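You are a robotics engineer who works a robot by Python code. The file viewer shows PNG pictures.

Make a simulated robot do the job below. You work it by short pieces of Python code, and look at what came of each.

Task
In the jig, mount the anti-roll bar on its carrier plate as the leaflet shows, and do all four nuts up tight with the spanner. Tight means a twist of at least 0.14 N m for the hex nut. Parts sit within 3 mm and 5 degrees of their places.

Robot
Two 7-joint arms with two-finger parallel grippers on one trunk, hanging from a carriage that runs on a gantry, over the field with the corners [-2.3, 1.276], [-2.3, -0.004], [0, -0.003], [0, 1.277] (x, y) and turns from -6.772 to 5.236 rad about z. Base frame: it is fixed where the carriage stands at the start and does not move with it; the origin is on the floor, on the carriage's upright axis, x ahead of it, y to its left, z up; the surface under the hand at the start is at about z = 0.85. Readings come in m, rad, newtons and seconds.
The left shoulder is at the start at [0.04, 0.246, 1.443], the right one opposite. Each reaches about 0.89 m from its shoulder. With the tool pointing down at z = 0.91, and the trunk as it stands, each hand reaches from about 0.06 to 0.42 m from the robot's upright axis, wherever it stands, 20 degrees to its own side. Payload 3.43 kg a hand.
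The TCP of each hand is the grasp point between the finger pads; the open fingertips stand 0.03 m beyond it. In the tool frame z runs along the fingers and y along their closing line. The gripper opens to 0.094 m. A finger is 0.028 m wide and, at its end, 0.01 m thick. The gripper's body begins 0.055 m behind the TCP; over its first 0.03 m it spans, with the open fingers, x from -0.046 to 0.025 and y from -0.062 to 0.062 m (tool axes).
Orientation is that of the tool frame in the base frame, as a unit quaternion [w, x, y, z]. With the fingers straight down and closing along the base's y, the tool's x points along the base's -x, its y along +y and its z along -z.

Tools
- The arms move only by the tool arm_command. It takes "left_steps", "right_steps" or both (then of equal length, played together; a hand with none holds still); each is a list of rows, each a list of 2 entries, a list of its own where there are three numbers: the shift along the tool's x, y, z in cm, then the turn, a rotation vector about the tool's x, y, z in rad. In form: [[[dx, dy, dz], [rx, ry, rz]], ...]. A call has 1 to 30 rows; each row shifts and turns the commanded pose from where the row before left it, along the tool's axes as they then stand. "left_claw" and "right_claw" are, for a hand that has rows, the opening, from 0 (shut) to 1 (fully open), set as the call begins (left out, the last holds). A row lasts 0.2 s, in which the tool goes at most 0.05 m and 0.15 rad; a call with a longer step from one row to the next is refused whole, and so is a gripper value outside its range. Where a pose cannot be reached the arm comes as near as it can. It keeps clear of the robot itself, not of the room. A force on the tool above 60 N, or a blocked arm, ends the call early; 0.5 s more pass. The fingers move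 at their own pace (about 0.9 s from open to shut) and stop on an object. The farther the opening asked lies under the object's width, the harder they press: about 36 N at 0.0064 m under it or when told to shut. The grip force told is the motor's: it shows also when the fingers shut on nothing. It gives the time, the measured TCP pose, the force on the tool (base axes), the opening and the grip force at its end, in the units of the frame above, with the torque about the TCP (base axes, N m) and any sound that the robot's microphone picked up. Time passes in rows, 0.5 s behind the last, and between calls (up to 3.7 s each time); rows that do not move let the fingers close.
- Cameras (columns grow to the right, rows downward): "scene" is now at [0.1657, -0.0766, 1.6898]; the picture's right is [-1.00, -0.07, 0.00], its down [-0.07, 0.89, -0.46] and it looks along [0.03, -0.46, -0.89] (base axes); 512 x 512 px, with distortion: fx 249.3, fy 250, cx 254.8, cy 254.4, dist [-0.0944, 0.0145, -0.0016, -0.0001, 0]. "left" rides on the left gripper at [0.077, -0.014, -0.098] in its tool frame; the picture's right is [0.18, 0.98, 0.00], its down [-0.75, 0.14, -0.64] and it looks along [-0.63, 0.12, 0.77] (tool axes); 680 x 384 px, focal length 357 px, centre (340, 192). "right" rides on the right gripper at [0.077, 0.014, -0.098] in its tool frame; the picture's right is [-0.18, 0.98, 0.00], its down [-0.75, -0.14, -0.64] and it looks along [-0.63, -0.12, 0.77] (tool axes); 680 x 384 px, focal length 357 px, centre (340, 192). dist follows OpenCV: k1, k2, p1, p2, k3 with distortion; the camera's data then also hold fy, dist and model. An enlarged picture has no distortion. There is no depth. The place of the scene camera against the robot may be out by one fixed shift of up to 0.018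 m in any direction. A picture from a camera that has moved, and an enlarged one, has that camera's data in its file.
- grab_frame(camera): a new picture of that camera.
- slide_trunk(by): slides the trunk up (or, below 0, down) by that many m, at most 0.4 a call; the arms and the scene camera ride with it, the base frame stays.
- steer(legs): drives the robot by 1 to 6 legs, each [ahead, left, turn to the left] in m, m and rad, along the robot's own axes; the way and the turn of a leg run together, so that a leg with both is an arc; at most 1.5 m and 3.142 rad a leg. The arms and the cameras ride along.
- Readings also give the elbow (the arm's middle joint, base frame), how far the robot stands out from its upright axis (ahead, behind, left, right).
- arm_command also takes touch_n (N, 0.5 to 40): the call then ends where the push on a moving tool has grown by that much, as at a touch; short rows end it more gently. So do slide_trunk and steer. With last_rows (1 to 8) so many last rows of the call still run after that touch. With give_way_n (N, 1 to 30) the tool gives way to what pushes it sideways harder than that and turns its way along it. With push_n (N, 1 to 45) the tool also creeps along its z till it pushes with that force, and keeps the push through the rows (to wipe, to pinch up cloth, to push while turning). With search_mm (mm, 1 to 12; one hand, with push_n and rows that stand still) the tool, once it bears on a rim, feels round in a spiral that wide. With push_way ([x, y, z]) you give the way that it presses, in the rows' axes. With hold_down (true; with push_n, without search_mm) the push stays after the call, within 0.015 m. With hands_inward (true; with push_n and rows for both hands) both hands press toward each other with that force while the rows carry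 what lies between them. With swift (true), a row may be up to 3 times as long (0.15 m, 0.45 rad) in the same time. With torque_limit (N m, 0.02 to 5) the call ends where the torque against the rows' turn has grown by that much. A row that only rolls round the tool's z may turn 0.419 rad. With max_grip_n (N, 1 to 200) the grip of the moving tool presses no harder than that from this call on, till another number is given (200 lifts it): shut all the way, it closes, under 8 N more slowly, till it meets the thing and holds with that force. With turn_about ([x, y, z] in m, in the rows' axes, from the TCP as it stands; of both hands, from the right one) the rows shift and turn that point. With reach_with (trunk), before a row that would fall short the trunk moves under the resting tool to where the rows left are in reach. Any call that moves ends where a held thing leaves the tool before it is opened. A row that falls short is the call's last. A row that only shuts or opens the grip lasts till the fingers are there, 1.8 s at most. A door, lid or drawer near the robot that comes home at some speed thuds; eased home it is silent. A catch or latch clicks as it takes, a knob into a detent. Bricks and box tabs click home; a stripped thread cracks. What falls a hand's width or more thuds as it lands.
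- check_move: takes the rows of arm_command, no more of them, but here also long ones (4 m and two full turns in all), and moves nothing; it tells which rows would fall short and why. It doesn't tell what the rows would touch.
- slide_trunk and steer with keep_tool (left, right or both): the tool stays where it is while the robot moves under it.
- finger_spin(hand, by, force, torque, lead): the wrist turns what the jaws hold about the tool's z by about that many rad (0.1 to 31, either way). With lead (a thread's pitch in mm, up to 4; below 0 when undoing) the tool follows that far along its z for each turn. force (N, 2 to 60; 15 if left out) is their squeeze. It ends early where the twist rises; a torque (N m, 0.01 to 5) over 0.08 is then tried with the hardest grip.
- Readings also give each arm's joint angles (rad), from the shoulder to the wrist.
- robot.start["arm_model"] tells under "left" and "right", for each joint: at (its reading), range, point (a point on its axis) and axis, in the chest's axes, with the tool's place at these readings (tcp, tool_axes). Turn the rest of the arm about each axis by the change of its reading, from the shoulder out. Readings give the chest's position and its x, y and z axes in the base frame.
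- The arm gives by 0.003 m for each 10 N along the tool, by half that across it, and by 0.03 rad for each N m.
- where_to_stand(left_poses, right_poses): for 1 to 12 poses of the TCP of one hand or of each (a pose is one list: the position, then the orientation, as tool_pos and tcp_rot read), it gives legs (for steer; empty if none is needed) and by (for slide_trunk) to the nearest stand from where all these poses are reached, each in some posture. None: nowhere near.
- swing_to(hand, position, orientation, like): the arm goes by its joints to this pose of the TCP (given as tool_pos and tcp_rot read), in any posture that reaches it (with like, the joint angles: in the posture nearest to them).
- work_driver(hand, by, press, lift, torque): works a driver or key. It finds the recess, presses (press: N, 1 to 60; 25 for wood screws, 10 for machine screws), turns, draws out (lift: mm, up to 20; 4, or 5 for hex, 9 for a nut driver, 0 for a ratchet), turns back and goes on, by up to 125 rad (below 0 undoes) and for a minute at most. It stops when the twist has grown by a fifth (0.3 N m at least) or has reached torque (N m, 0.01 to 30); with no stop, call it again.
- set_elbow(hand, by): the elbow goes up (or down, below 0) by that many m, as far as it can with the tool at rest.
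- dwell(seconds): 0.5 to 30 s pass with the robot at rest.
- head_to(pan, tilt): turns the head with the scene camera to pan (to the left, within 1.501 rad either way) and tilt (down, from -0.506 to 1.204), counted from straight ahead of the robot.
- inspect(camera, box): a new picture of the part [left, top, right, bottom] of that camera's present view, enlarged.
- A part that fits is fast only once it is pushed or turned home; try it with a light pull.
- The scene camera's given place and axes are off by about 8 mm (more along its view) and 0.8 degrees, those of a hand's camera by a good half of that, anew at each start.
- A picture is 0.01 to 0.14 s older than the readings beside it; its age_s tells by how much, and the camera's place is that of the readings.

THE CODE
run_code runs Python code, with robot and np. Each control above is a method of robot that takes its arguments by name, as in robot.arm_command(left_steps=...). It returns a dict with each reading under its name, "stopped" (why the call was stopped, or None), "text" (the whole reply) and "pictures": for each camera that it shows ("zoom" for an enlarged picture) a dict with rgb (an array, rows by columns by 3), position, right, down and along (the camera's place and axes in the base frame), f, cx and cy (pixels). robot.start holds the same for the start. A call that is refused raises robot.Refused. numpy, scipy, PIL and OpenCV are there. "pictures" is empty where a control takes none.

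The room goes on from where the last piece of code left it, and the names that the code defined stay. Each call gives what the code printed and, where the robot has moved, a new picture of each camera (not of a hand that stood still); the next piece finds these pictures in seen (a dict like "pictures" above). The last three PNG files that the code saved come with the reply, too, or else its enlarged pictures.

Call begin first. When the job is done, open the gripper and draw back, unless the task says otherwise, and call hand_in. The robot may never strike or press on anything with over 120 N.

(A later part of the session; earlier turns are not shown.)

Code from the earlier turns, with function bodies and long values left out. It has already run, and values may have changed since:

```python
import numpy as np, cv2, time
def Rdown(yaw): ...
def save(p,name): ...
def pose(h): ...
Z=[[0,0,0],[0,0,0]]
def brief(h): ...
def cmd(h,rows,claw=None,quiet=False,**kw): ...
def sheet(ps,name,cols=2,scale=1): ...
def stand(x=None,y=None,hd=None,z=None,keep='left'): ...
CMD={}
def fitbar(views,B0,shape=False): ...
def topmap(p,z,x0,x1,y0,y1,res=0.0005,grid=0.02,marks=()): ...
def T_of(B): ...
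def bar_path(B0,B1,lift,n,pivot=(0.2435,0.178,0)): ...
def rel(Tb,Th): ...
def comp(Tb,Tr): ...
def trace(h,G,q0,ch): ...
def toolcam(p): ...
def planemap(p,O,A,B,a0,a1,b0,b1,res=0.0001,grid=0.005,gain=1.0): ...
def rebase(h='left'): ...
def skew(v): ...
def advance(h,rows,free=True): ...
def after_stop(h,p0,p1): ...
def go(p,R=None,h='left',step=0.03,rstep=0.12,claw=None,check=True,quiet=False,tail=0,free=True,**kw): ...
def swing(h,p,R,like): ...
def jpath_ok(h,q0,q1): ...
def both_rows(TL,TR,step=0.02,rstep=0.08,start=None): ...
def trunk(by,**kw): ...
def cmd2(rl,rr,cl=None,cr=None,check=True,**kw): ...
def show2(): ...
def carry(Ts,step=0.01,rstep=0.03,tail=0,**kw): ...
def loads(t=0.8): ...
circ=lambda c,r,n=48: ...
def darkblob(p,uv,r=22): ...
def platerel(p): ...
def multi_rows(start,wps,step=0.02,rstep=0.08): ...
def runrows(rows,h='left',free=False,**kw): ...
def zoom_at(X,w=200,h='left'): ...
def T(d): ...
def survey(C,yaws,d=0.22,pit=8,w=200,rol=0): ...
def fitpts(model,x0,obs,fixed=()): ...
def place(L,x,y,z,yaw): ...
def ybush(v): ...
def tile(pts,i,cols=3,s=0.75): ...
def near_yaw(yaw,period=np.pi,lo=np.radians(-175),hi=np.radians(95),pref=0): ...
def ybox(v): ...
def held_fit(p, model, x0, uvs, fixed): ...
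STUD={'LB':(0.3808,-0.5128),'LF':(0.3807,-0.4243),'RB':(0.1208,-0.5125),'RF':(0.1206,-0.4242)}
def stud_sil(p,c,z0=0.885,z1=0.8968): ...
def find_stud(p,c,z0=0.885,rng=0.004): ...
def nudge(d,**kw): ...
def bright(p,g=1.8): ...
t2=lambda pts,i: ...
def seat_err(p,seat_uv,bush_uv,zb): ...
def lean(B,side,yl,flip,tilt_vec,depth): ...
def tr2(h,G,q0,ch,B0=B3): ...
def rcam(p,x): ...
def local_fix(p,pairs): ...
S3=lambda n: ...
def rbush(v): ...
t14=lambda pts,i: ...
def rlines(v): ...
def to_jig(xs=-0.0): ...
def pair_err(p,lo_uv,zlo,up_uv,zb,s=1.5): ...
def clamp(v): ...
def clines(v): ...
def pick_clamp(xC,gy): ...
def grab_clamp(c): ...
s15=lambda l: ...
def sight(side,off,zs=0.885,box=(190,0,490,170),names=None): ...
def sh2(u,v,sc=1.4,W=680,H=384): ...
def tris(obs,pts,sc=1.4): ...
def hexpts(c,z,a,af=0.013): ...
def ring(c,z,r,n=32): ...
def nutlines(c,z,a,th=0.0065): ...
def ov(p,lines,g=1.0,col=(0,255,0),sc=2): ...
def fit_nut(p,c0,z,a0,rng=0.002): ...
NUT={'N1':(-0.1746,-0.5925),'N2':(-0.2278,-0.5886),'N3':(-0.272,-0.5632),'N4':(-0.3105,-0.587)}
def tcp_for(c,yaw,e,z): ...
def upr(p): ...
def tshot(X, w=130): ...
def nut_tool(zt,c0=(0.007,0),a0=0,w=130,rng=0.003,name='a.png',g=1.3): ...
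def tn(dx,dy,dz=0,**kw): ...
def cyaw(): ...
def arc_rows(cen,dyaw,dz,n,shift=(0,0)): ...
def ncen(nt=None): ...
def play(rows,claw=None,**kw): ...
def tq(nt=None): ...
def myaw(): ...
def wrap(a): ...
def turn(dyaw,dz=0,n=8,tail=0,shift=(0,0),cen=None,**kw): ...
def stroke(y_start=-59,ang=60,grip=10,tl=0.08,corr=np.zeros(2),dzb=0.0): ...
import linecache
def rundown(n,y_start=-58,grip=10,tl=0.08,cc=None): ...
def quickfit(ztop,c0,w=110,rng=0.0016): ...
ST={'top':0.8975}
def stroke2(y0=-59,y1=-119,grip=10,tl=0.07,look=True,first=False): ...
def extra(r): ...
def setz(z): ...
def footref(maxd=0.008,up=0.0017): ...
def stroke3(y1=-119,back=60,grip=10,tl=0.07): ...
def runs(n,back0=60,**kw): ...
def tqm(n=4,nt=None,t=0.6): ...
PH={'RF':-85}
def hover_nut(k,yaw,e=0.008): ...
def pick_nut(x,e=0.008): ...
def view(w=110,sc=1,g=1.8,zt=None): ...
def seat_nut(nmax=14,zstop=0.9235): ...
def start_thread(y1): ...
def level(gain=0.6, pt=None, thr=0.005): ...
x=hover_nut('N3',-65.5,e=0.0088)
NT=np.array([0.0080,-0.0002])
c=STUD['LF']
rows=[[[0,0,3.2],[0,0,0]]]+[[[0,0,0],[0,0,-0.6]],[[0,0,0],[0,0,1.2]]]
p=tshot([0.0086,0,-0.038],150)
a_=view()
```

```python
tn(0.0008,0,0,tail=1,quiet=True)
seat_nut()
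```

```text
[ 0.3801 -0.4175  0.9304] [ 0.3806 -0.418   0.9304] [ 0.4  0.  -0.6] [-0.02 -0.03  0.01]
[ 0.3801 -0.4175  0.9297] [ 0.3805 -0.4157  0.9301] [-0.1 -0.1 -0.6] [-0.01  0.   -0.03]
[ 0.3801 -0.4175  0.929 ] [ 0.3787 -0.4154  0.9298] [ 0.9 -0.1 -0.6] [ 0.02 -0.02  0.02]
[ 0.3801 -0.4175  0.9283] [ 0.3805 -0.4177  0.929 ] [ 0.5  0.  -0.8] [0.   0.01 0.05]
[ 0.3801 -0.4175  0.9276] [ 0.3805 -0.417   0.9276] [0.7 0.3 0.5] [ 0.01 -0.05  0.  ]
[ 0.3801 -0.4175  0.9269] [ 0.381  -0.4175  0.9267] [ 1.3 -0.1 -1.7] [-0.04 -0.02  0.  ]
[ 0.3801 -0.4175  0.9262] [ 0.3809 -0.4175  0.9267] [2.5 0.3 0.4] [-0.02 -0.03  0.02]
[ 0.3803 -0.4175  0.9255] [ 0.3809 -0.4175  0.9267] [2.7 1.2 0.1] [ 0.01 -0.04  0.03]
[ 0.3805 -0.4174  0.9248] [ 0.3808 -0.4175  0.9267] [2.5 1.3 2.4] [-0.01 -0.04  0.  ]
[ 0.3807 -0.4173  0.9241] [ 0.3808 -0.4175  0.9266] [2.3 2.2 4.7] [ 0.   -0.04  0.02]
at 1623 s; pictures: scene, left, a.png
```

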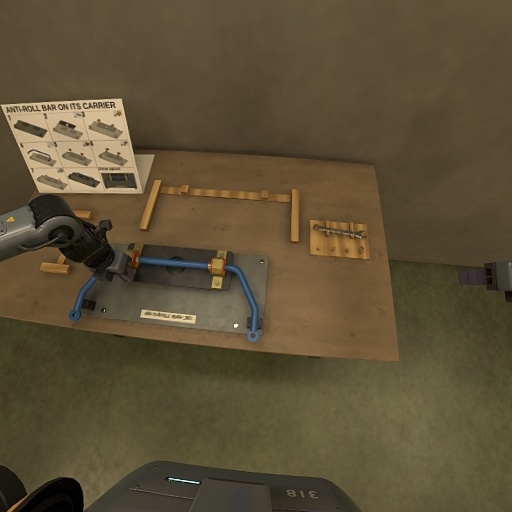

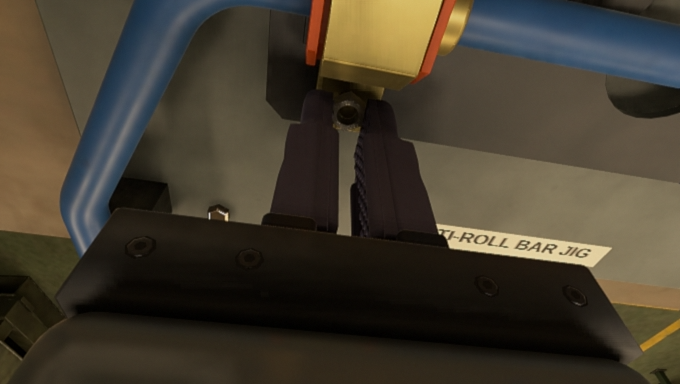

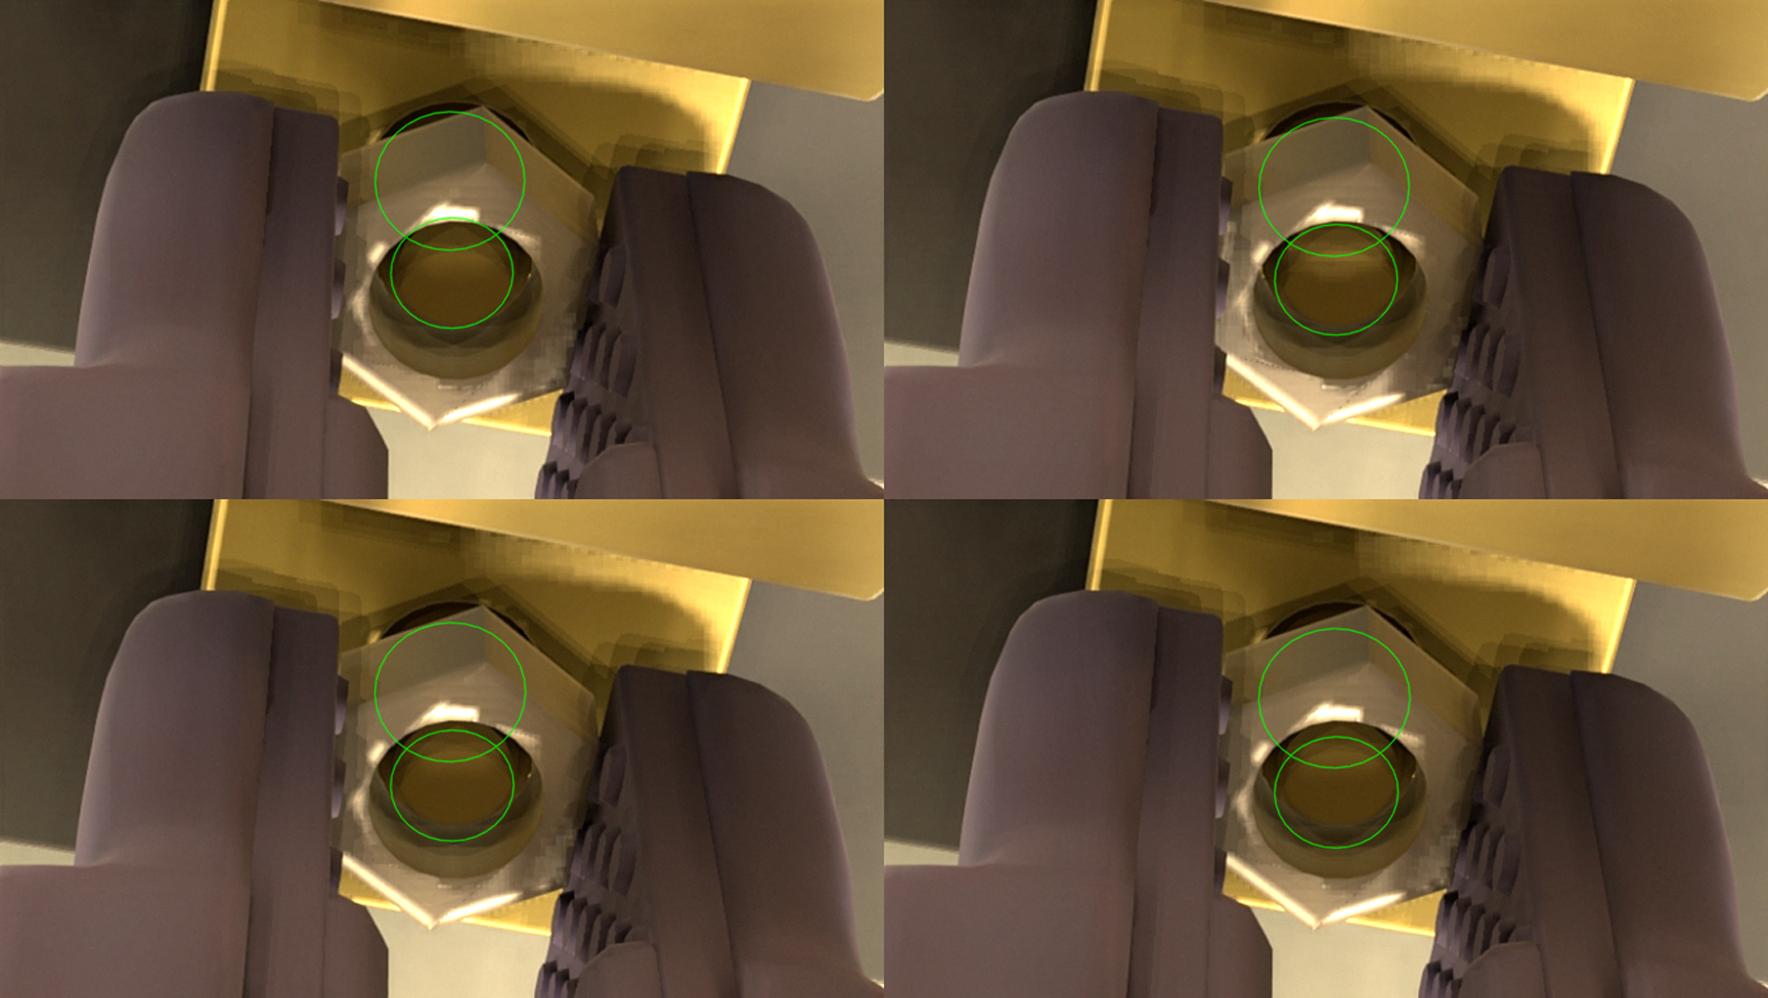

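```python
src=''.join(linecache.cache['code148'][2]); src=src[src.index('def footref'):src.index('ZT=0.9199')].replace('maxd=0.008','maxd=0.014'); exec(src)
tn(0,0,0.0006,quiet=True)
Fm=start_thread(-119)
if Fm<-1.8:
    NT=np.array([0.008,0.0])
    print(runs(8,y1=-119))
    q,x,zt=ST['q']; save(ov(q,nutlines(x[:2],zt,x[2]),1.8,sc=1),'b.png')
```

```text
None [0.35, 0.51, 3.11] -0.012 -119.42890152499827
[-0.2 -0.1 -0.1] [ 0.3849 -0.4188  0.9261]
[-0.2 -0.6  0.4] [ 0.3849 -0.4188  0.9261]
[ 1.2 -0.9 -3. ] [ 0.3849 -0.4188  0.9261]
t=1646 fit=[ 9.4 -0. ] 0.0 s=1.9 zc=0.9183 z=0.9201 op=12.7->12.7 F0=[0.1 0.  0. ] F=[ 0.7 -0.5 -0. ] tq=0.029 yaw=-119.1 lean=0.004 n=89 
t=1658 fit=[9.1 0.2] -1.1 s=1.9 zc=0.9186 z=0.9203 op=12.8->12.6 F0=[1.2 0.8 0.2] F=[-0.1 -0.9  0.5] tq=0.020 yaw=-119.2 lean=0.004 n=147 
t=1670 fit=[ 9.2 -0.1] 0.0 s=2.0 zc=0.9188 z=0.9203 op=12.6->12.6 F0=[ 0.3  0.4 -0.4] F=[ 0.7 -0.2  0.5] tq=-0.031 yaw=-118.5 lean=0.006 n=205 
t=1682 fit=[ 8.4 -0.3] 0.6 s=1.9 zc=0.9197 z=0.9209 op=12.6->12.6 F0=[ 1.3 -0.4  0.8] F=[0.4 0.7 0.2] tq=-0.008 yaw=-119.0 lean=0.004 n=265 
t=1694 fit=[ 9.4 -1.2] 0.0 s=2.1 zc=0.9193 z=0.9197 op=12.8->12.9 F0=[1.  0.  0.1] F=[ 1.2 -0.8 -0.2] tq=0.030 yaw=-118.8 lean=0.003 n=324 
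t=1706 fit=[8.4 0.4] 0.6 s=2.2 zc=0.9179 z=0.9195 op=12.6->12.6 F0=[ 2.6  0.5 -0.2] F=[ 0.9 -1.4 -0. ] tq=0.032 yaw=-119.2 lean=0.000 n=384 
t=1718 fit=[9.8 0.6] 2.3 s=2.2 zc=0.9180 z=0.9220 op=12.5->12.5 F0=[-0.6  0.9 -0.1] F=[-1.5 -1.   0.1] tq=-0.032 yaw=-118.8 lean=0.003 n=445 
t=1731 fit=[ 9.3 -0.3] 1.7 s=2.3 zc=0.9193 z=0.9198 op=12.4->12.4 F0=[ 0.5 -0.1 -0.2] F=[-2.1 -1.3  0.5] tq=-0.003 yaw=-118.8 lean=0.004 n=506 
None
at 1731 s; pictures: scene, left, b.png
```

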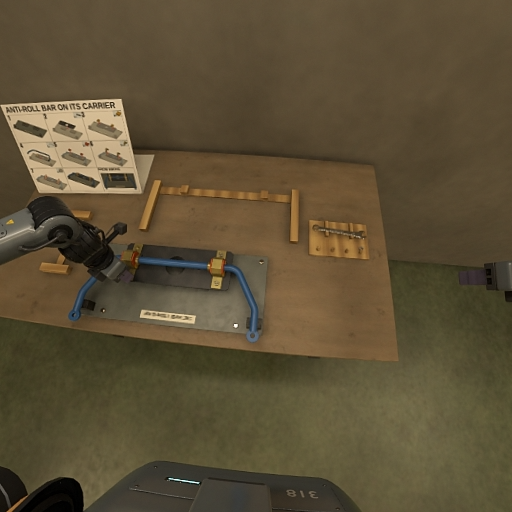

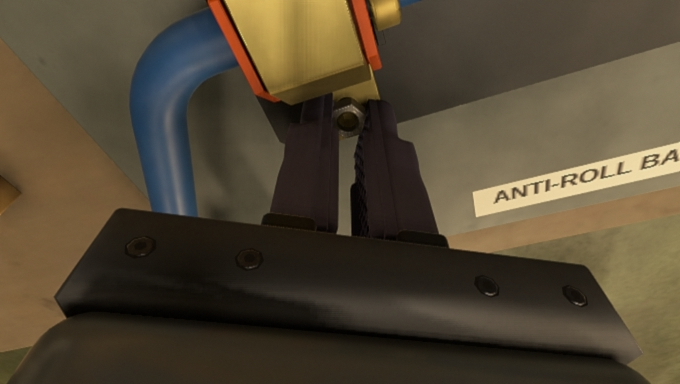

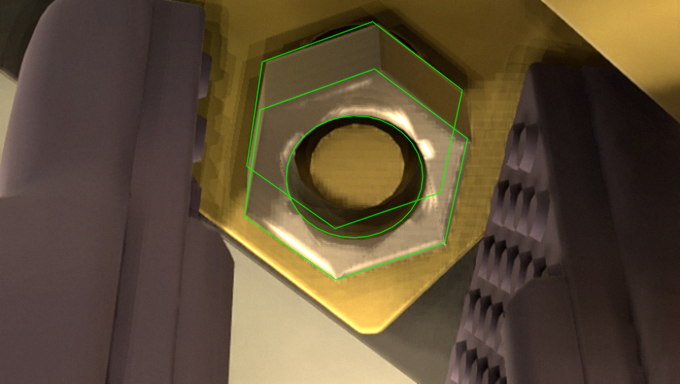

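```python
print(runs(12,y1=-119)); print(brief('left'))
```

```text
t=1744 fit=[ 8.6 -1. ] -1.1 s=2.3 zc=0.9186 z=0.9211 op=12.9->12.9 F0=[ 0.7 -0.1  0.5] F=[-0.1 -0.  -0.1] tq=0.002 yaw=-118.9 lean=0.007 n=564 
t=1756 fit=[ 9.4 -0.9] -0.6 s=2.3 zc=0.9188 z=0.9202 op=12.5->12.5 F0=[ 2.8  0.1 -1. ] F=[ 0.7  0.1 -0. ] tq=0.028 yaw=-118.9 lean=0.002 n=622 
t=1769 fit=[9.5 0.4] 2.3 s=2.3 zc=0.9192 z=0.9208 op=12.6->12.6 F0=[0.  0.  1.2] F=[ 0.2 -0.8  0.1] tq=-0.012 yaw=-119.1 lean=0.000 n=684 
t=1781 fit=[ 9.4 -0.2] 0.6 s=2.3 zc=0.9193 z=0.9208 op=12.7->12.7 F0=[-0.8 -0.5  0.4] F=[-1.2 -2.2  0.3] tq=0.021 yaw=-119.2 lean=0.002 n=744 
t=1793 fit=[ 8.2 -0.9] -0.6 s=2.4 zc=0.9186 z=0.9186 op=12.6->12.6 F0=[1.5 0.2 0.4] F=[-0.8 -0.6 -0.2] tq=-0.003 yaw=-119.3 lean=0.003 n=803 
t=1806 fit=[8.4 0.7] 1.1 s=2.3 zc=0.9199 z=0.9207 op=12.6->12.6 F0=[-1.2  0.1  0.3] F=[-0.2 -0.9 -0.2] tq=-0.046 yaw=-119.1 lean=0.004 n=863 
t=1818 fit=[ 9.2 -0.8] 2.3 s=2.3 zc=0.9192 z=0.9217 op=12.9->12.9 F0=[0.7 0.9 0.1] F=[ 0.3 -0.5  0.3] tq=0.002 yaw=-119.1 lean=0.004 n=924 
t=1831 fit=[8.5 0. ] -1.1 s=2.3 zc=0.9186 z=0.9211 op=12.3->12.3 F0=[ 0.7  0.6 -0.4] F=[1.  1.7 0.3] tq=-0.016 yaw=-119.1 lean=0.009 n=983 
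t=1843 fit=[ 9.8 -0.3] 3.4 s=2.3 zc=0.9179 z=0.9202 op=12.9->12.9 F0=[-0.4  0.7  0.1] F=[1.4 1.5 0.2] tq=-0.035 yaw=-119.1 lean=0.004 n=1045 
t=1855 fit=[ 9.5 -0.2] 3.4 s=2.3 zc=0.9187 z=0.9210 op=12.4->12.4 F0=[0.1 0.7 1. ] F=[-0.2 -0.7  0.2] tq=-0.040 yaw=-118.7 lean=0.006 n=1107 
t=1868 fit=[ 9.4 -0.4] 0.0 s=2.2 zc=0.9198 z=0.9206 op=12.7->12.7 F0=[0.8 1.2 0.4] F=[ 1.2  1.1 -0. ] tq=0.012 yaw=-119.2 lean=0.006 n=1167 
t=1882 fit=[8.6 0.1] 0.0 s=2.1 zc=0.9191 z=0.9217 op=12.7->12.7 F0=[2.4 1.4 0.3] F=[ 1.6 -0.6  0.1] tq=0.029 yaw=-119.3 lean=0.004 n=1226 
None
left: p=[ 0.3841 -0.4175  0.9217] yaw=-119.3 z=[ 0.0037 -0.0024 -1.    ] F=[1.3, -0.5, 0.5] M=[0.01, -0.03, 0.04] open=0.0127 grip=7.0 q=[1.515, 1.145, -1.868, 1.848, -1.241, -0.117, -1.398] stopped=None
at 1882 s; pictures: scene, 2114_zoom.png, 2125_zoom.png, 2136_zoom.png
```

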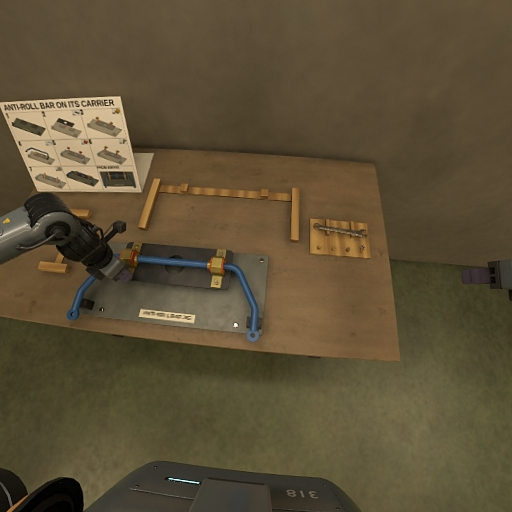

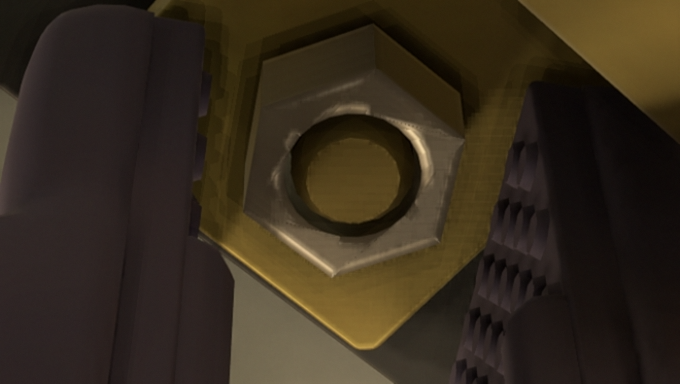

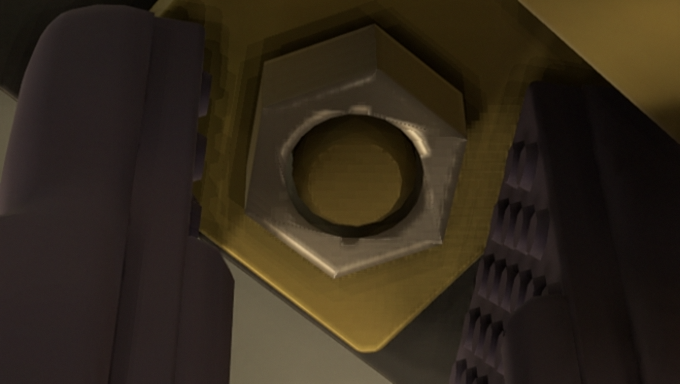

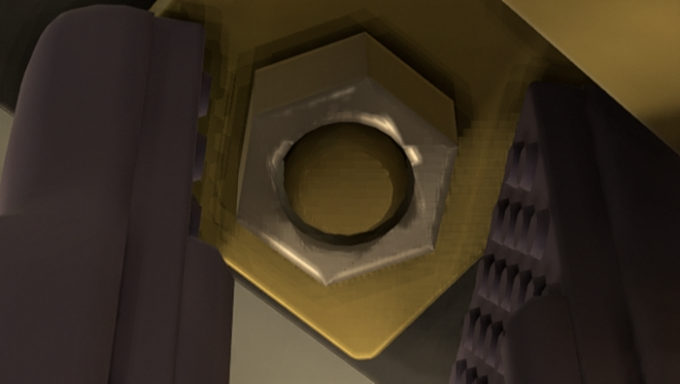

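```python
print(runs(12,y1=-119)); print(brief('left'))
q,x,zt=ST['q']; save(ov(q,nutlines(x[:2],zt,x[2]),1.8,sc=1),'b.png')
```

```text
t=1895 fit=[8.6 1.1] 1.7 s=2.1 zc=0.9202 z=0.9212 op=12.6->12.6 F0=[ 0.9  0.7 -1. ] F=[ 1.3 -0.6  0.5] tq=-0.018 yaw=-119.3 lean=0.009 n=1287 
t=1908 fit=[ 8.8 -0.3] 0.0 s=1.9 zc=0.9190 z=0.9192 op=12.8->12.8 F0=[ 1.2  0.5 -0.3] F=[ 0.2 -0.3  0.9] tq=0.023 yaw=-118.7 lean=0.006 n=1346 
t=1922 fit=[9.1 0.1] 1.1 s=1.6 zc=0.9191 z=0.9209 op=12.6->12.6 F0=[ 2.4 -1.6 -0.8] F=[-1.5 -0.5  0.4] tq=0.022 yaw=-119.3 lean=0.006 n=1407 
t=1934 fit=[9.4 0.1] 1.7 s=1.6 zc=0.9185 z=0.9206 op=12.6->12.6 F0=[ 0.4 -0.4 -0.1] F=[-1.4 -0.1  0.1] tq=0.011 yaw=-118.8 lean=0.002 n=1467 
t=1946 fit=[9.4 0. ] 1.7 s=1.6 zc=0.9194 z=0.9207 op=12.7->12.7 F0=[-0.4 -1.4 -0.5] F=[-3.1 -1.4 -0.4] tq=0.010 yaw=-119.1 lean=0.006 n=1528 
t=1959 fit=[ 8.3 -0.6] 1.1 s=1.6 zc=0.9195 z=0.9213 op=12.7->12.7 F0=[-1.8 -0.6  0.2] F=[-3.4 -0.5  0.6] tq=0.017 yaw=-118.8 lean=0.006 n=1588 
t=1972 fit=[ 8.6 -1. ] 1.1 s=1.5 zc=0.9203 z=0.9211 op=12.8->12.8 F0=[-1.   0.7 -0.1] F=[-0.8 -1.1 -0.3] tq=-0.004 yaw=-118.7 lean=0.002 n=1648 
t=1984 fit=[ 8.7 -0.6] 1.1 s=1.5 zc=0.9196 z=0.9202 op=13.0->13.0 F0=[-0.3  0.4 -0.4] F=[-1.8  0.9  0.4] tq=0.008 yaw=-118.5 lean=0.003 n=1708 
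t=1997 fit=[ 8.7 -0.2] 1.7 s=1.4 zc=0.9194 z=0.9208 op=12.8->12.8 F0=[ 0.2 -0.4 -0.6] F=[-0.8 -1.2  0.2] tq=0.006 yaw=-118.8 lean=0.004 n=1769 
   note: stopped in row 6 (left hand): the torque grew by the amount asked; the commanded pose is now the measured one
t=2008 fit=[ 9.1 -0.7] 1.7 s=1.5 zc=0.9196 z=0.9210 op=12.8->12.8 F0=[ 1.8 -0.4 -0.4] F=[ 0.1  0.3 -0.4] tq=0.049 yaw=-81.2 lean=0.004 n=1792 stopped in row 6 (left hand): the torque grew by the amount asked; the commanded pose is now the measured one
stopped in row 6 (left hand): the torque grew by the amount asked; the commanded pose is now the measured one
left: p=[ 0.3801 -0.4184  0.921 ] yaw=-81.2 z=[ 0.0041  0.0017 -1.    ] F=[0.1, 0.3, -0.4] M=[0.02, 0.01, 0.05] open=0.0128 grip=6.7 q=[1.365, 1.143, -1.689, 1.836, -1.299, -0.166, -0.749] stopped=stopped in row 6 (left hand): the torque grew by the amount asked; the commanded pose is now the measured one
at 2008 s; pictures: scene, left, b.png
```

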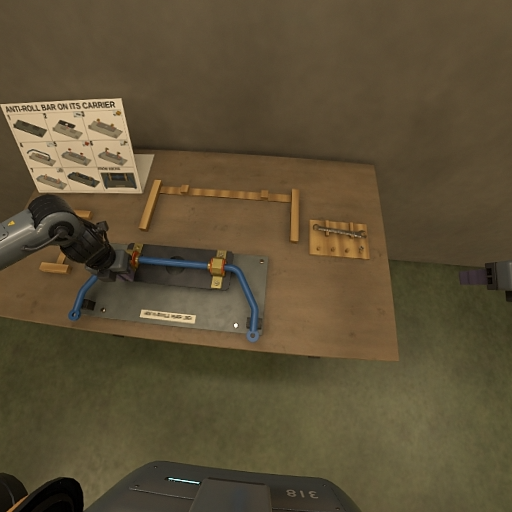

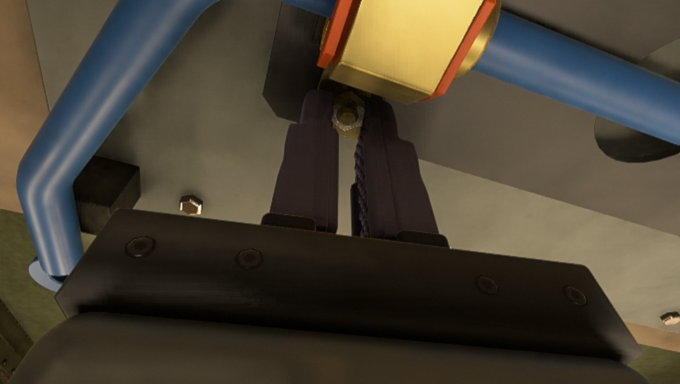

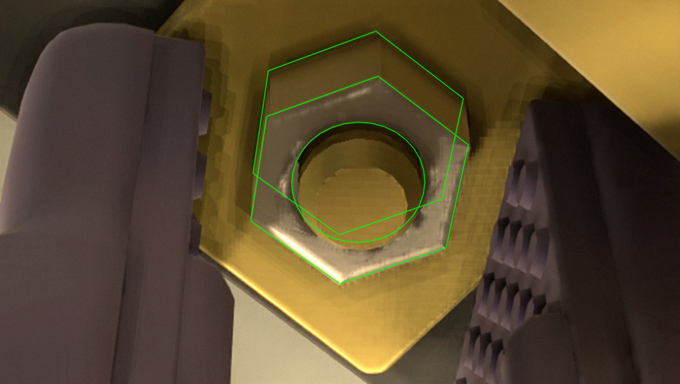

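```python
play([Z],claw=0.22); 
tn(0,0,0.006,step=0.002,quiet=True); rebase('left'); tn(0,0,0.05,step=0.015,quiet=True)
PH['LF']=-81
go([0.20,-0.46,1.04],Rdown(np.radians(0)),step=0.03,rstep=0.14,quiet=True)
stand(x=-0.45,y=0,hd=-90,z=1.31,keep=None); rebase('left'); rebase('right')
c=NUT['N4']; e=0.004
go([c[0],c[1]+0.03,1.0],Rdown(np.radians(45)),step=0.04,rstep=0.14,quiet=True)
go(tcp_for(c,83,e,0.96),Rdown(np.radians(83)),step=0.03,rstep=0.14,claw=0.24,quiet=True)
go(tcp_for(c,83,e,0.914),step=0.01,tail=1)
x,q=nut_tool(0.8644-0.9135,c0=(e,0),a0=np.radians(31),w=200)
```

```text
stand [-0.4442, -0.0013, -1.567] [-0.4435, -0.0003, 1.3151]
left: p=[-0.3105 -0.5889  0.9139] yaw=83.1 z=[-0.0013  0.0015 -1.    ] F=[0.2, 0.1, -0.6] M=[0.0, 0.0, 0.04] open=0.0226 grip=0.1 q=[1.525, 0.211, -1.995, 1.049, -1.169, 0.173, 2.325] stopped=None dev mm=[ 0.4  1.5 -0. ] mrad=[1. 1. 0.]
nut in tool: mm [ 4.45 -0.65] deg 31.6 score 1.5
at 2022 s; pictures: scene, right, left, a.png
```

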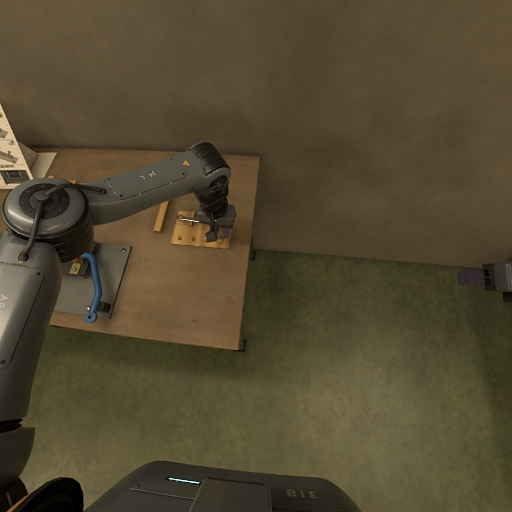

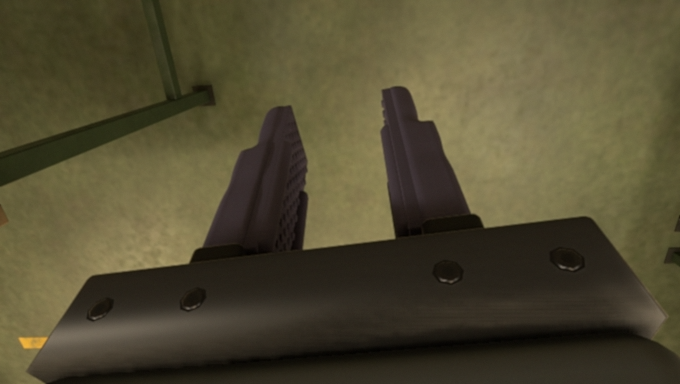

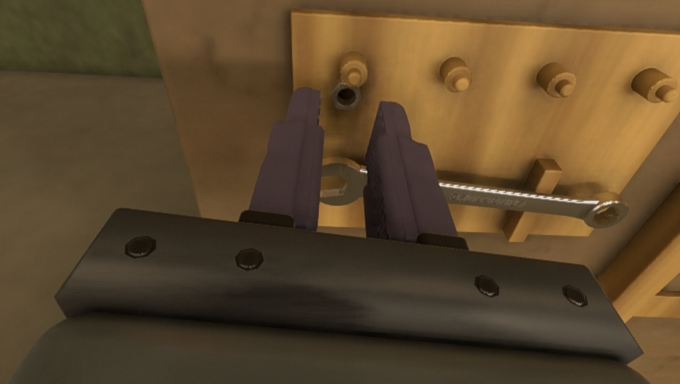

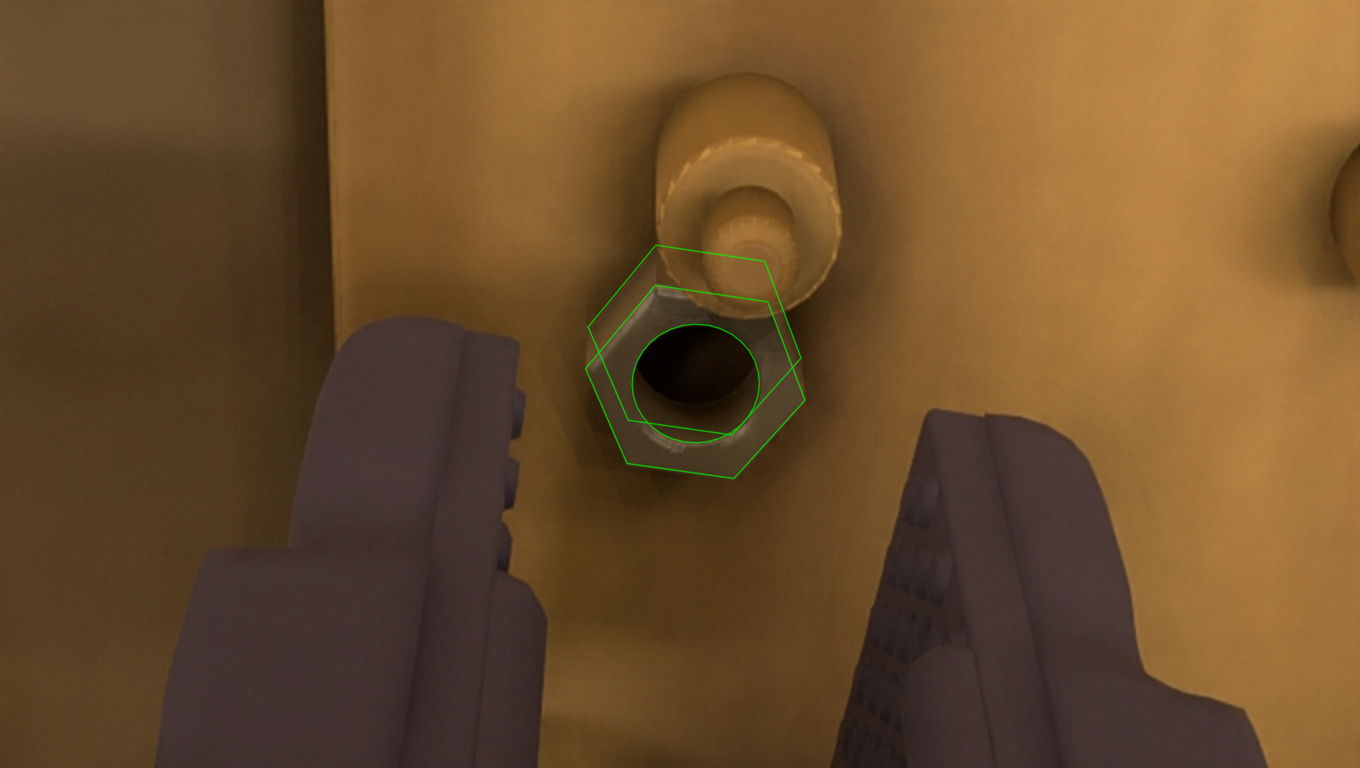

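```python
tn(-0.0007,-0.0004,0,quiet=True)
r=nudge([0,0,0.8945-CMD['left'][0][2]],step=0.002,touch_n=2); assert not r['stopped']
r=tn(0,0,-0.009,step=0.001,touch_n=2); assert r['stopped'] and pose('left')[0][2]<0.8905
tn(0,0,0.0012,step=0.002,quiet=True)
x,q=nut_tool(-0.0248,c0=(0.005,0),a0=np.radians(31),name=None); im0=ov(q,nutlines(x[:2],-0.0248,x[2]),1.3,sc=1)
if abs(x[1])>0.0006: tn(0,x[1]*0.6,0,quiet=True)
cmd('left',[Z]*6,claw=0,max_grip_n=10)
x,q=nut_tool(-0.0248,c0=(x[0],0),a0=np.radians(31),name=None); im1=ov(q,nutlines(x[:2],-0.0248,x[2]),1.3,sc=1)
tn(0,0,0.024,step=0.003,touch_n=3)
sheet([im0,im1,ov(upr(tshot([0.005,0,-0.0248])),[],1.3,sc=1)],'a.png',2,1.3)
```

```text
left: p=[-0.31   -0.5901  0.8966] yaw=83.1 z=[-0.0013  0.0015 -1.    ] F=[0.1, -0.9, 0.9] M=[0.01, -0.01, 0.04] open=0.0226 grip=0.1 q=[1.492, 0.197, -2.004, 1.007, -1.147, 0.168, 2.306] stopped=None dev mm=[0.5 1.  2.1] mrad=[1. 1. 0.]
left: p=[-0.3101 -0.5899  0.8875] yaw=83.1 z=[-0.0013  0.0015 -1.    ] F=[0.4, -0.8, 0.1] M=[-0.01, 0.01, -0.01] open=0.0226 grip=0.0 q=[1.475, 0.185, -2.009, 0.984, -1.136, 0.166, 2.299] stopped=stopped in row 9 (left hand): the force on the tool changed by as much as was asked; the commanded pose now lies on the row's line, as far along as the tool got dev mm=[0.4 1.2 0. ] mrad=[1. 1. 0.]
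nut in tool: mm [5.3  0.45] deg 32.1 score 1.83
left: p=[-0.311  -0.5901  0.8893] yaw=83.1 z=[ 0.  0. -1.] F=[-0.2, -0.1, -1.0] M=[-0.01, -0.03, 0.0] open=0.0146 grip=9.9 q=[1.478, 0.19, -2.007, 0.988, -1.138, 0.164, 2.297] stopped=None
nut in tool: mm [ 5.3 -0.4] deg 32.7 score 1.62
left: p=[-0.3107 -0.5917  0.9139] yaw=83.1 z=[ 0.  0. -1.] F=[0.1, -0.2, -0.7] M=[-0.02, 0.0, 0.0] open=0.0146 grip=10.0 q=[1.517, 0.213, -1.979, 1.038, -1.18, 0.162, 2.311] stopped=None dev mm=[-0.2 -0.6  1.2] mrad=[-0. -1.  0.]
at 2032 s; pictures: scene, left, a.png
```

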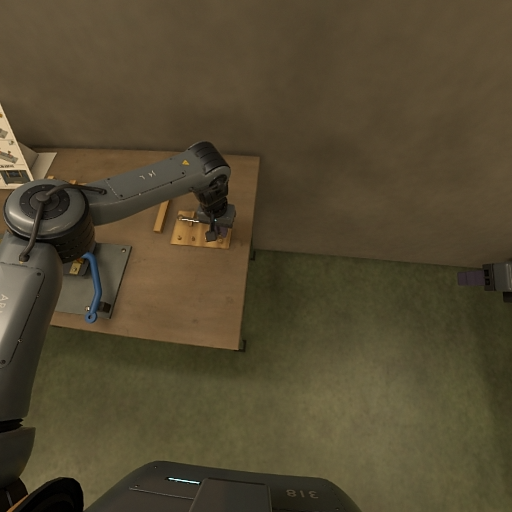

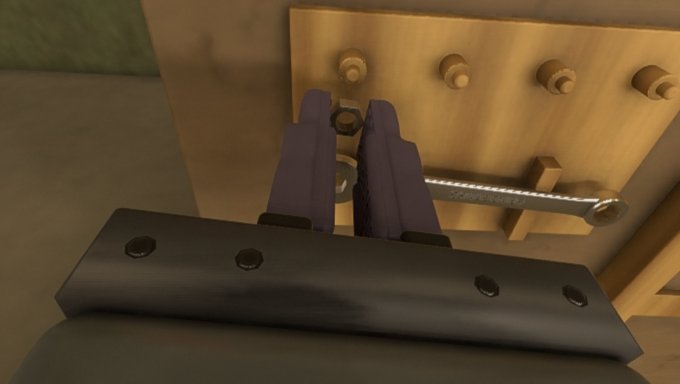

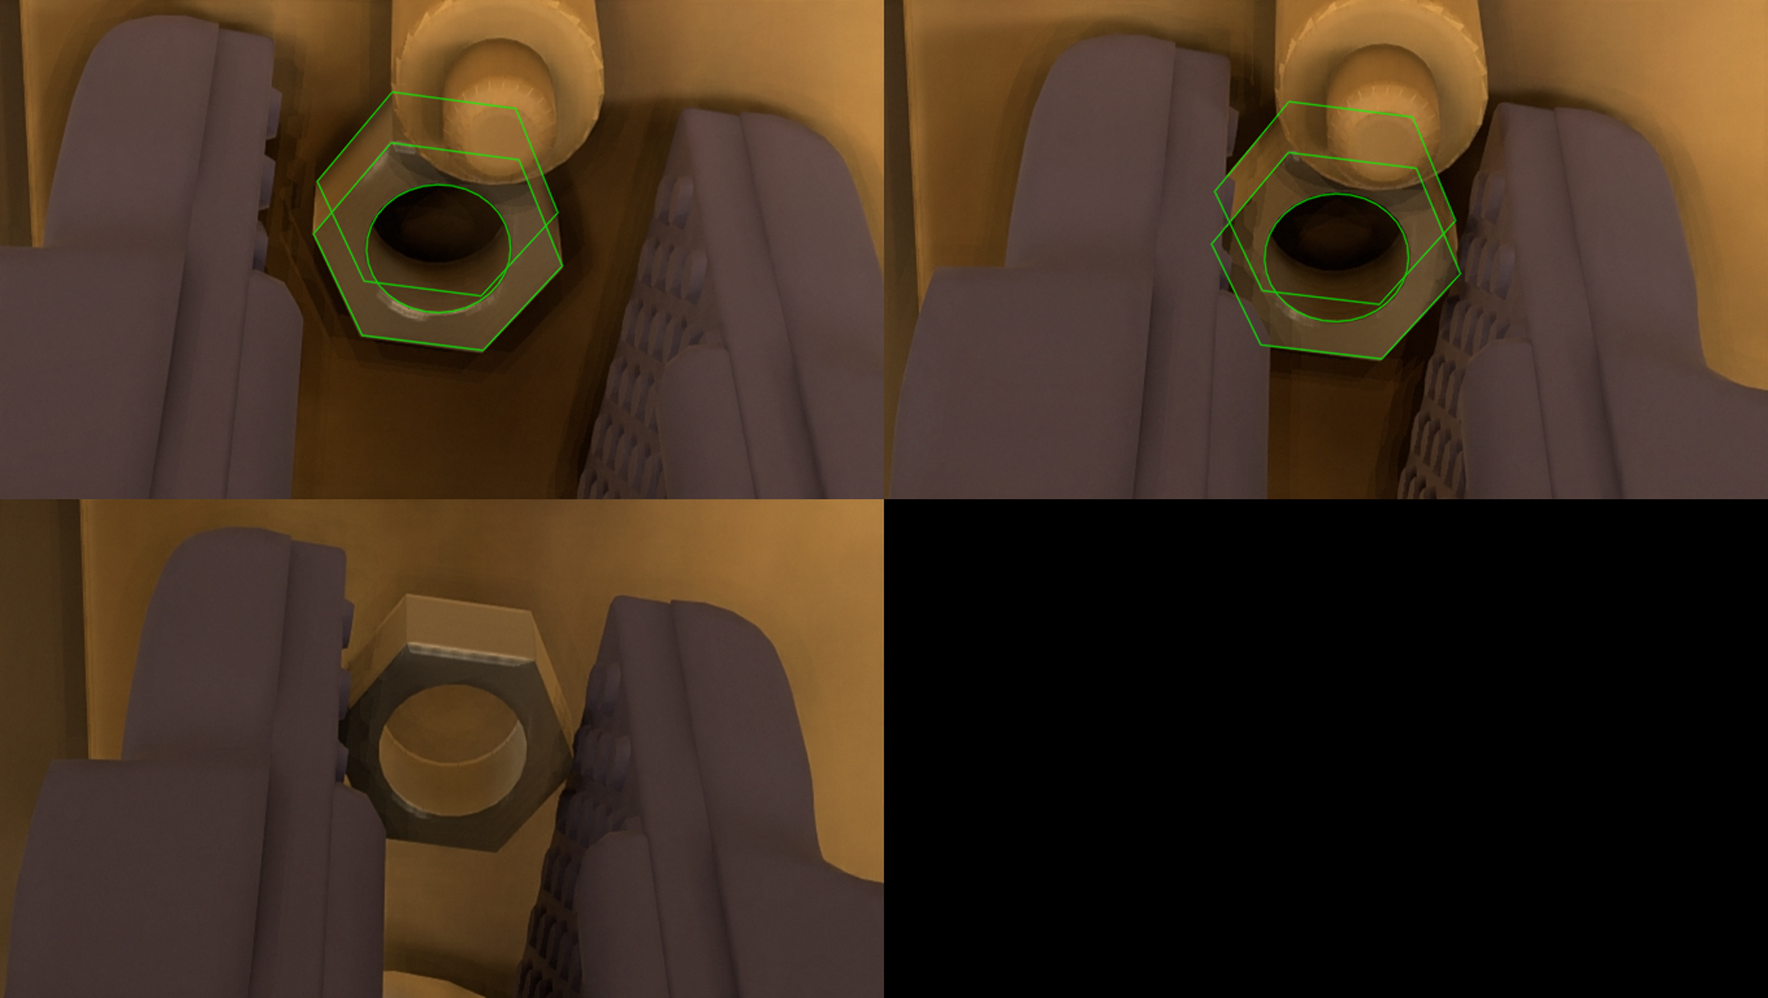

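```python
NUT['N4']=(-0.233,-0.591)
go(tcp_for(NUT['N4'],83,0.0053,0.914),step=0.01,quiet=True)
r=nudge([0,0,0.8945-CMD['left'][0][2]],step=0.002,touch_n=2); assert not r['stopped']
r=tn(0,0,-0.009,step=0.0008,touch_n=1.5); assert r['stopped']
cmd('left',[Z],claw=0.24,quiet=True)
tn(0,0,0.025,step=0.005,quiet=True); rebase('left')
go(tcp_for(NUT['N4'],55,0.008,0.912),Rdown(np.radians(55)),step=0.01,tail=1)
x,q=nut_tool(0.8644-0.912,c0=(0.008,0),w=170)
```

```text
left: p=[-0.2354 -0.5951  0.8965] yaw=83.1 z=[ 0.0015  0.0013 -1.    ] F=[-0.1, 0.0, 0.9] M=[0.05, 0.01, -0.02] open=0.0146 grip=9.8 q=[1.506, 0.344, -2.019, 1.052, -1.129, 0.173, 2.203] stopped=None dev mm=[-1.2  1.2  2. ] mrad=[ 1. -2.  0.]
left: p=[-0.2336 -0.5963  0.8887] yaw=83.1 z=[ 0.0015  0.0013 -1.    ] F=[0.5, 0.2, 0.5] M=[0.01, -0.04, 0.03] open=0.0146 grip=9.5 q=[1.494, 0.339, -2.021, 1.033, -1.121, 0.173, 2.194] stopped=stopped in row 12 (left hand): the force on the tool changed by as much as was asked; the commanded pose now lies on the row's line, as far along as the tool got dev mm=[ 0.6 -0.   0. ] mrad=[ 1. -2.  0.]
left: p=[-0.2389 -0.5972  0.914 ] yaw=55.0 z=[ 0.  0. -1.] F=[0.2, -0.5, 0.4] M=[-0.02, 0.0, -0.01] open=0.0225 grip=0.0 q=[1.571, 0.339, -2.082, 1.1, -1.107, 0.223, 1.766] stopped=None dev mm=[-0.7  0.2  1. ] mrad=[ 0. -0.  0.]
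nut in tool: mm [ 8.8 -2.2] deg 0.6 score 1.69
at 2043 s; pictures: scene, left, a.png
```

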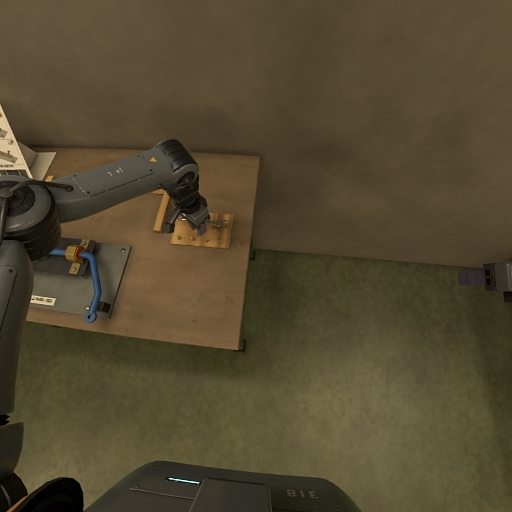

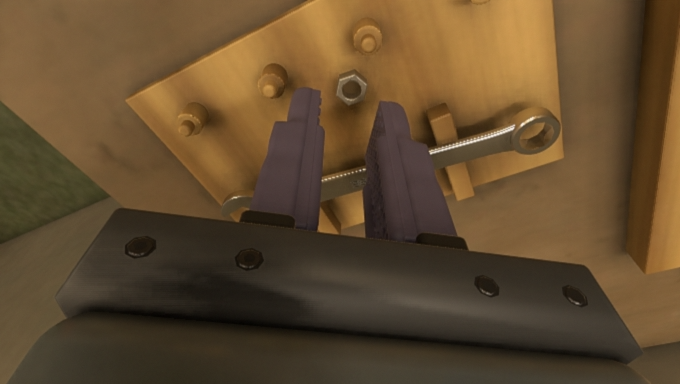

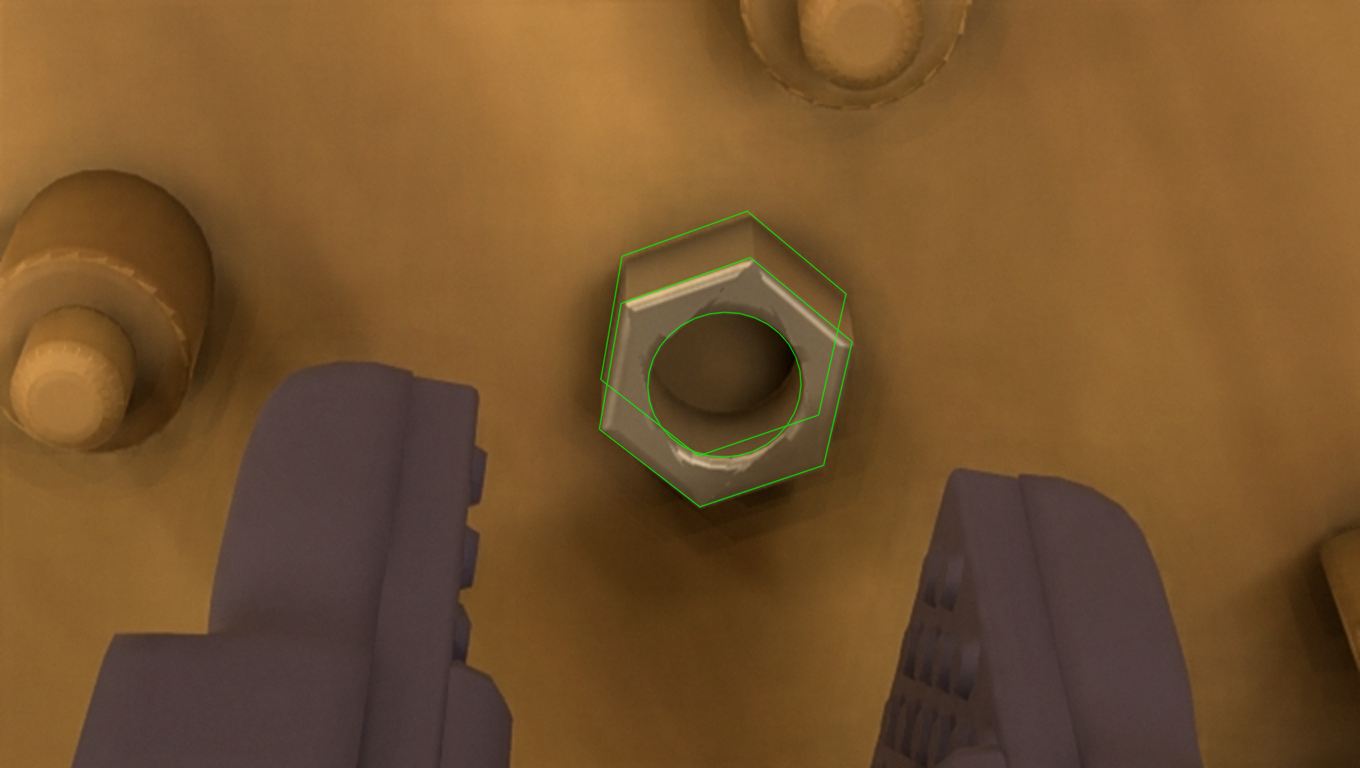

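```python
xn=pick_nut(x,e=0.0078)
```

```text
left: p=[-0.235  -0.5975  0.8936] yaw=55.0 z=[ 0.  0. -1.] F=[0.1, -0.5, -0.5] M=[-0.02, 0.01, 0.0] open=0.0225 grip=0.0 q=[1.557, 0.323, -2.126, 1.077, -1.063, 0.243, 1.773] stopped=None dev mm=[ 1.4 -0.1 -0.9] mrad=[ 0. -0.  0.]
left: p=[-0.2375 -0.5954  0.8865] yaw=55.0 z=[ 0.  0. -1.] F=[0.1, -0.1, -0.1] M=[-0.03, 0.03, 0.0] open=0.0225 grip=0.2 q=[1.545, 0.319, -2.126, 1.066, -1.056, 0.237, 1.77] stopped=stopped in row 8 (left hand): the force on the tool changed by as much as was asked; the commanded pose now lies on the row's line, as far along as the tool got dev mm=[-1.1  2.   0. ] mrad=[ 0. -0.  0.]
nut in tool: mm [ 6.9  -0.55] deg 0.6 score 1.91
left: p=[-0.2366 -0.5956  0.8887] yaw=55.0 z=[ 0.  0. -1.] F=[0.5, -0.4, 0.1] M=[0.02, 0.0, 0.01] open=0.0125 grip=12.3 q=[1.546, 0.319, -2.124, 1.068, -1.058, 0.237, 1.772] stopped=None
nut in tool: mm [ 6.8  -0.35] deg -0.6 score 1.38
left: p=[-0.2357 -0.5957  0.9197] yaw=55.0 z=[-0.0008 -0.0027 -1.    ] F=[0.6, 0.9, 0.1] M=[0.02, -0.01, -0.02] open=0.0125 grip=12.5 q=[1.6, 0.353, -2.096, 1.133, -1.105, 0.234, 1.78] stopped=None dev mm=[0.7 1.7 2. ] mrad=[-3.  1.  0.]
nut in tool: mm [6.95 0.1 ] deg -0.6 score 0.52
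at 2052 s; pictures: scene, left, a.png
```

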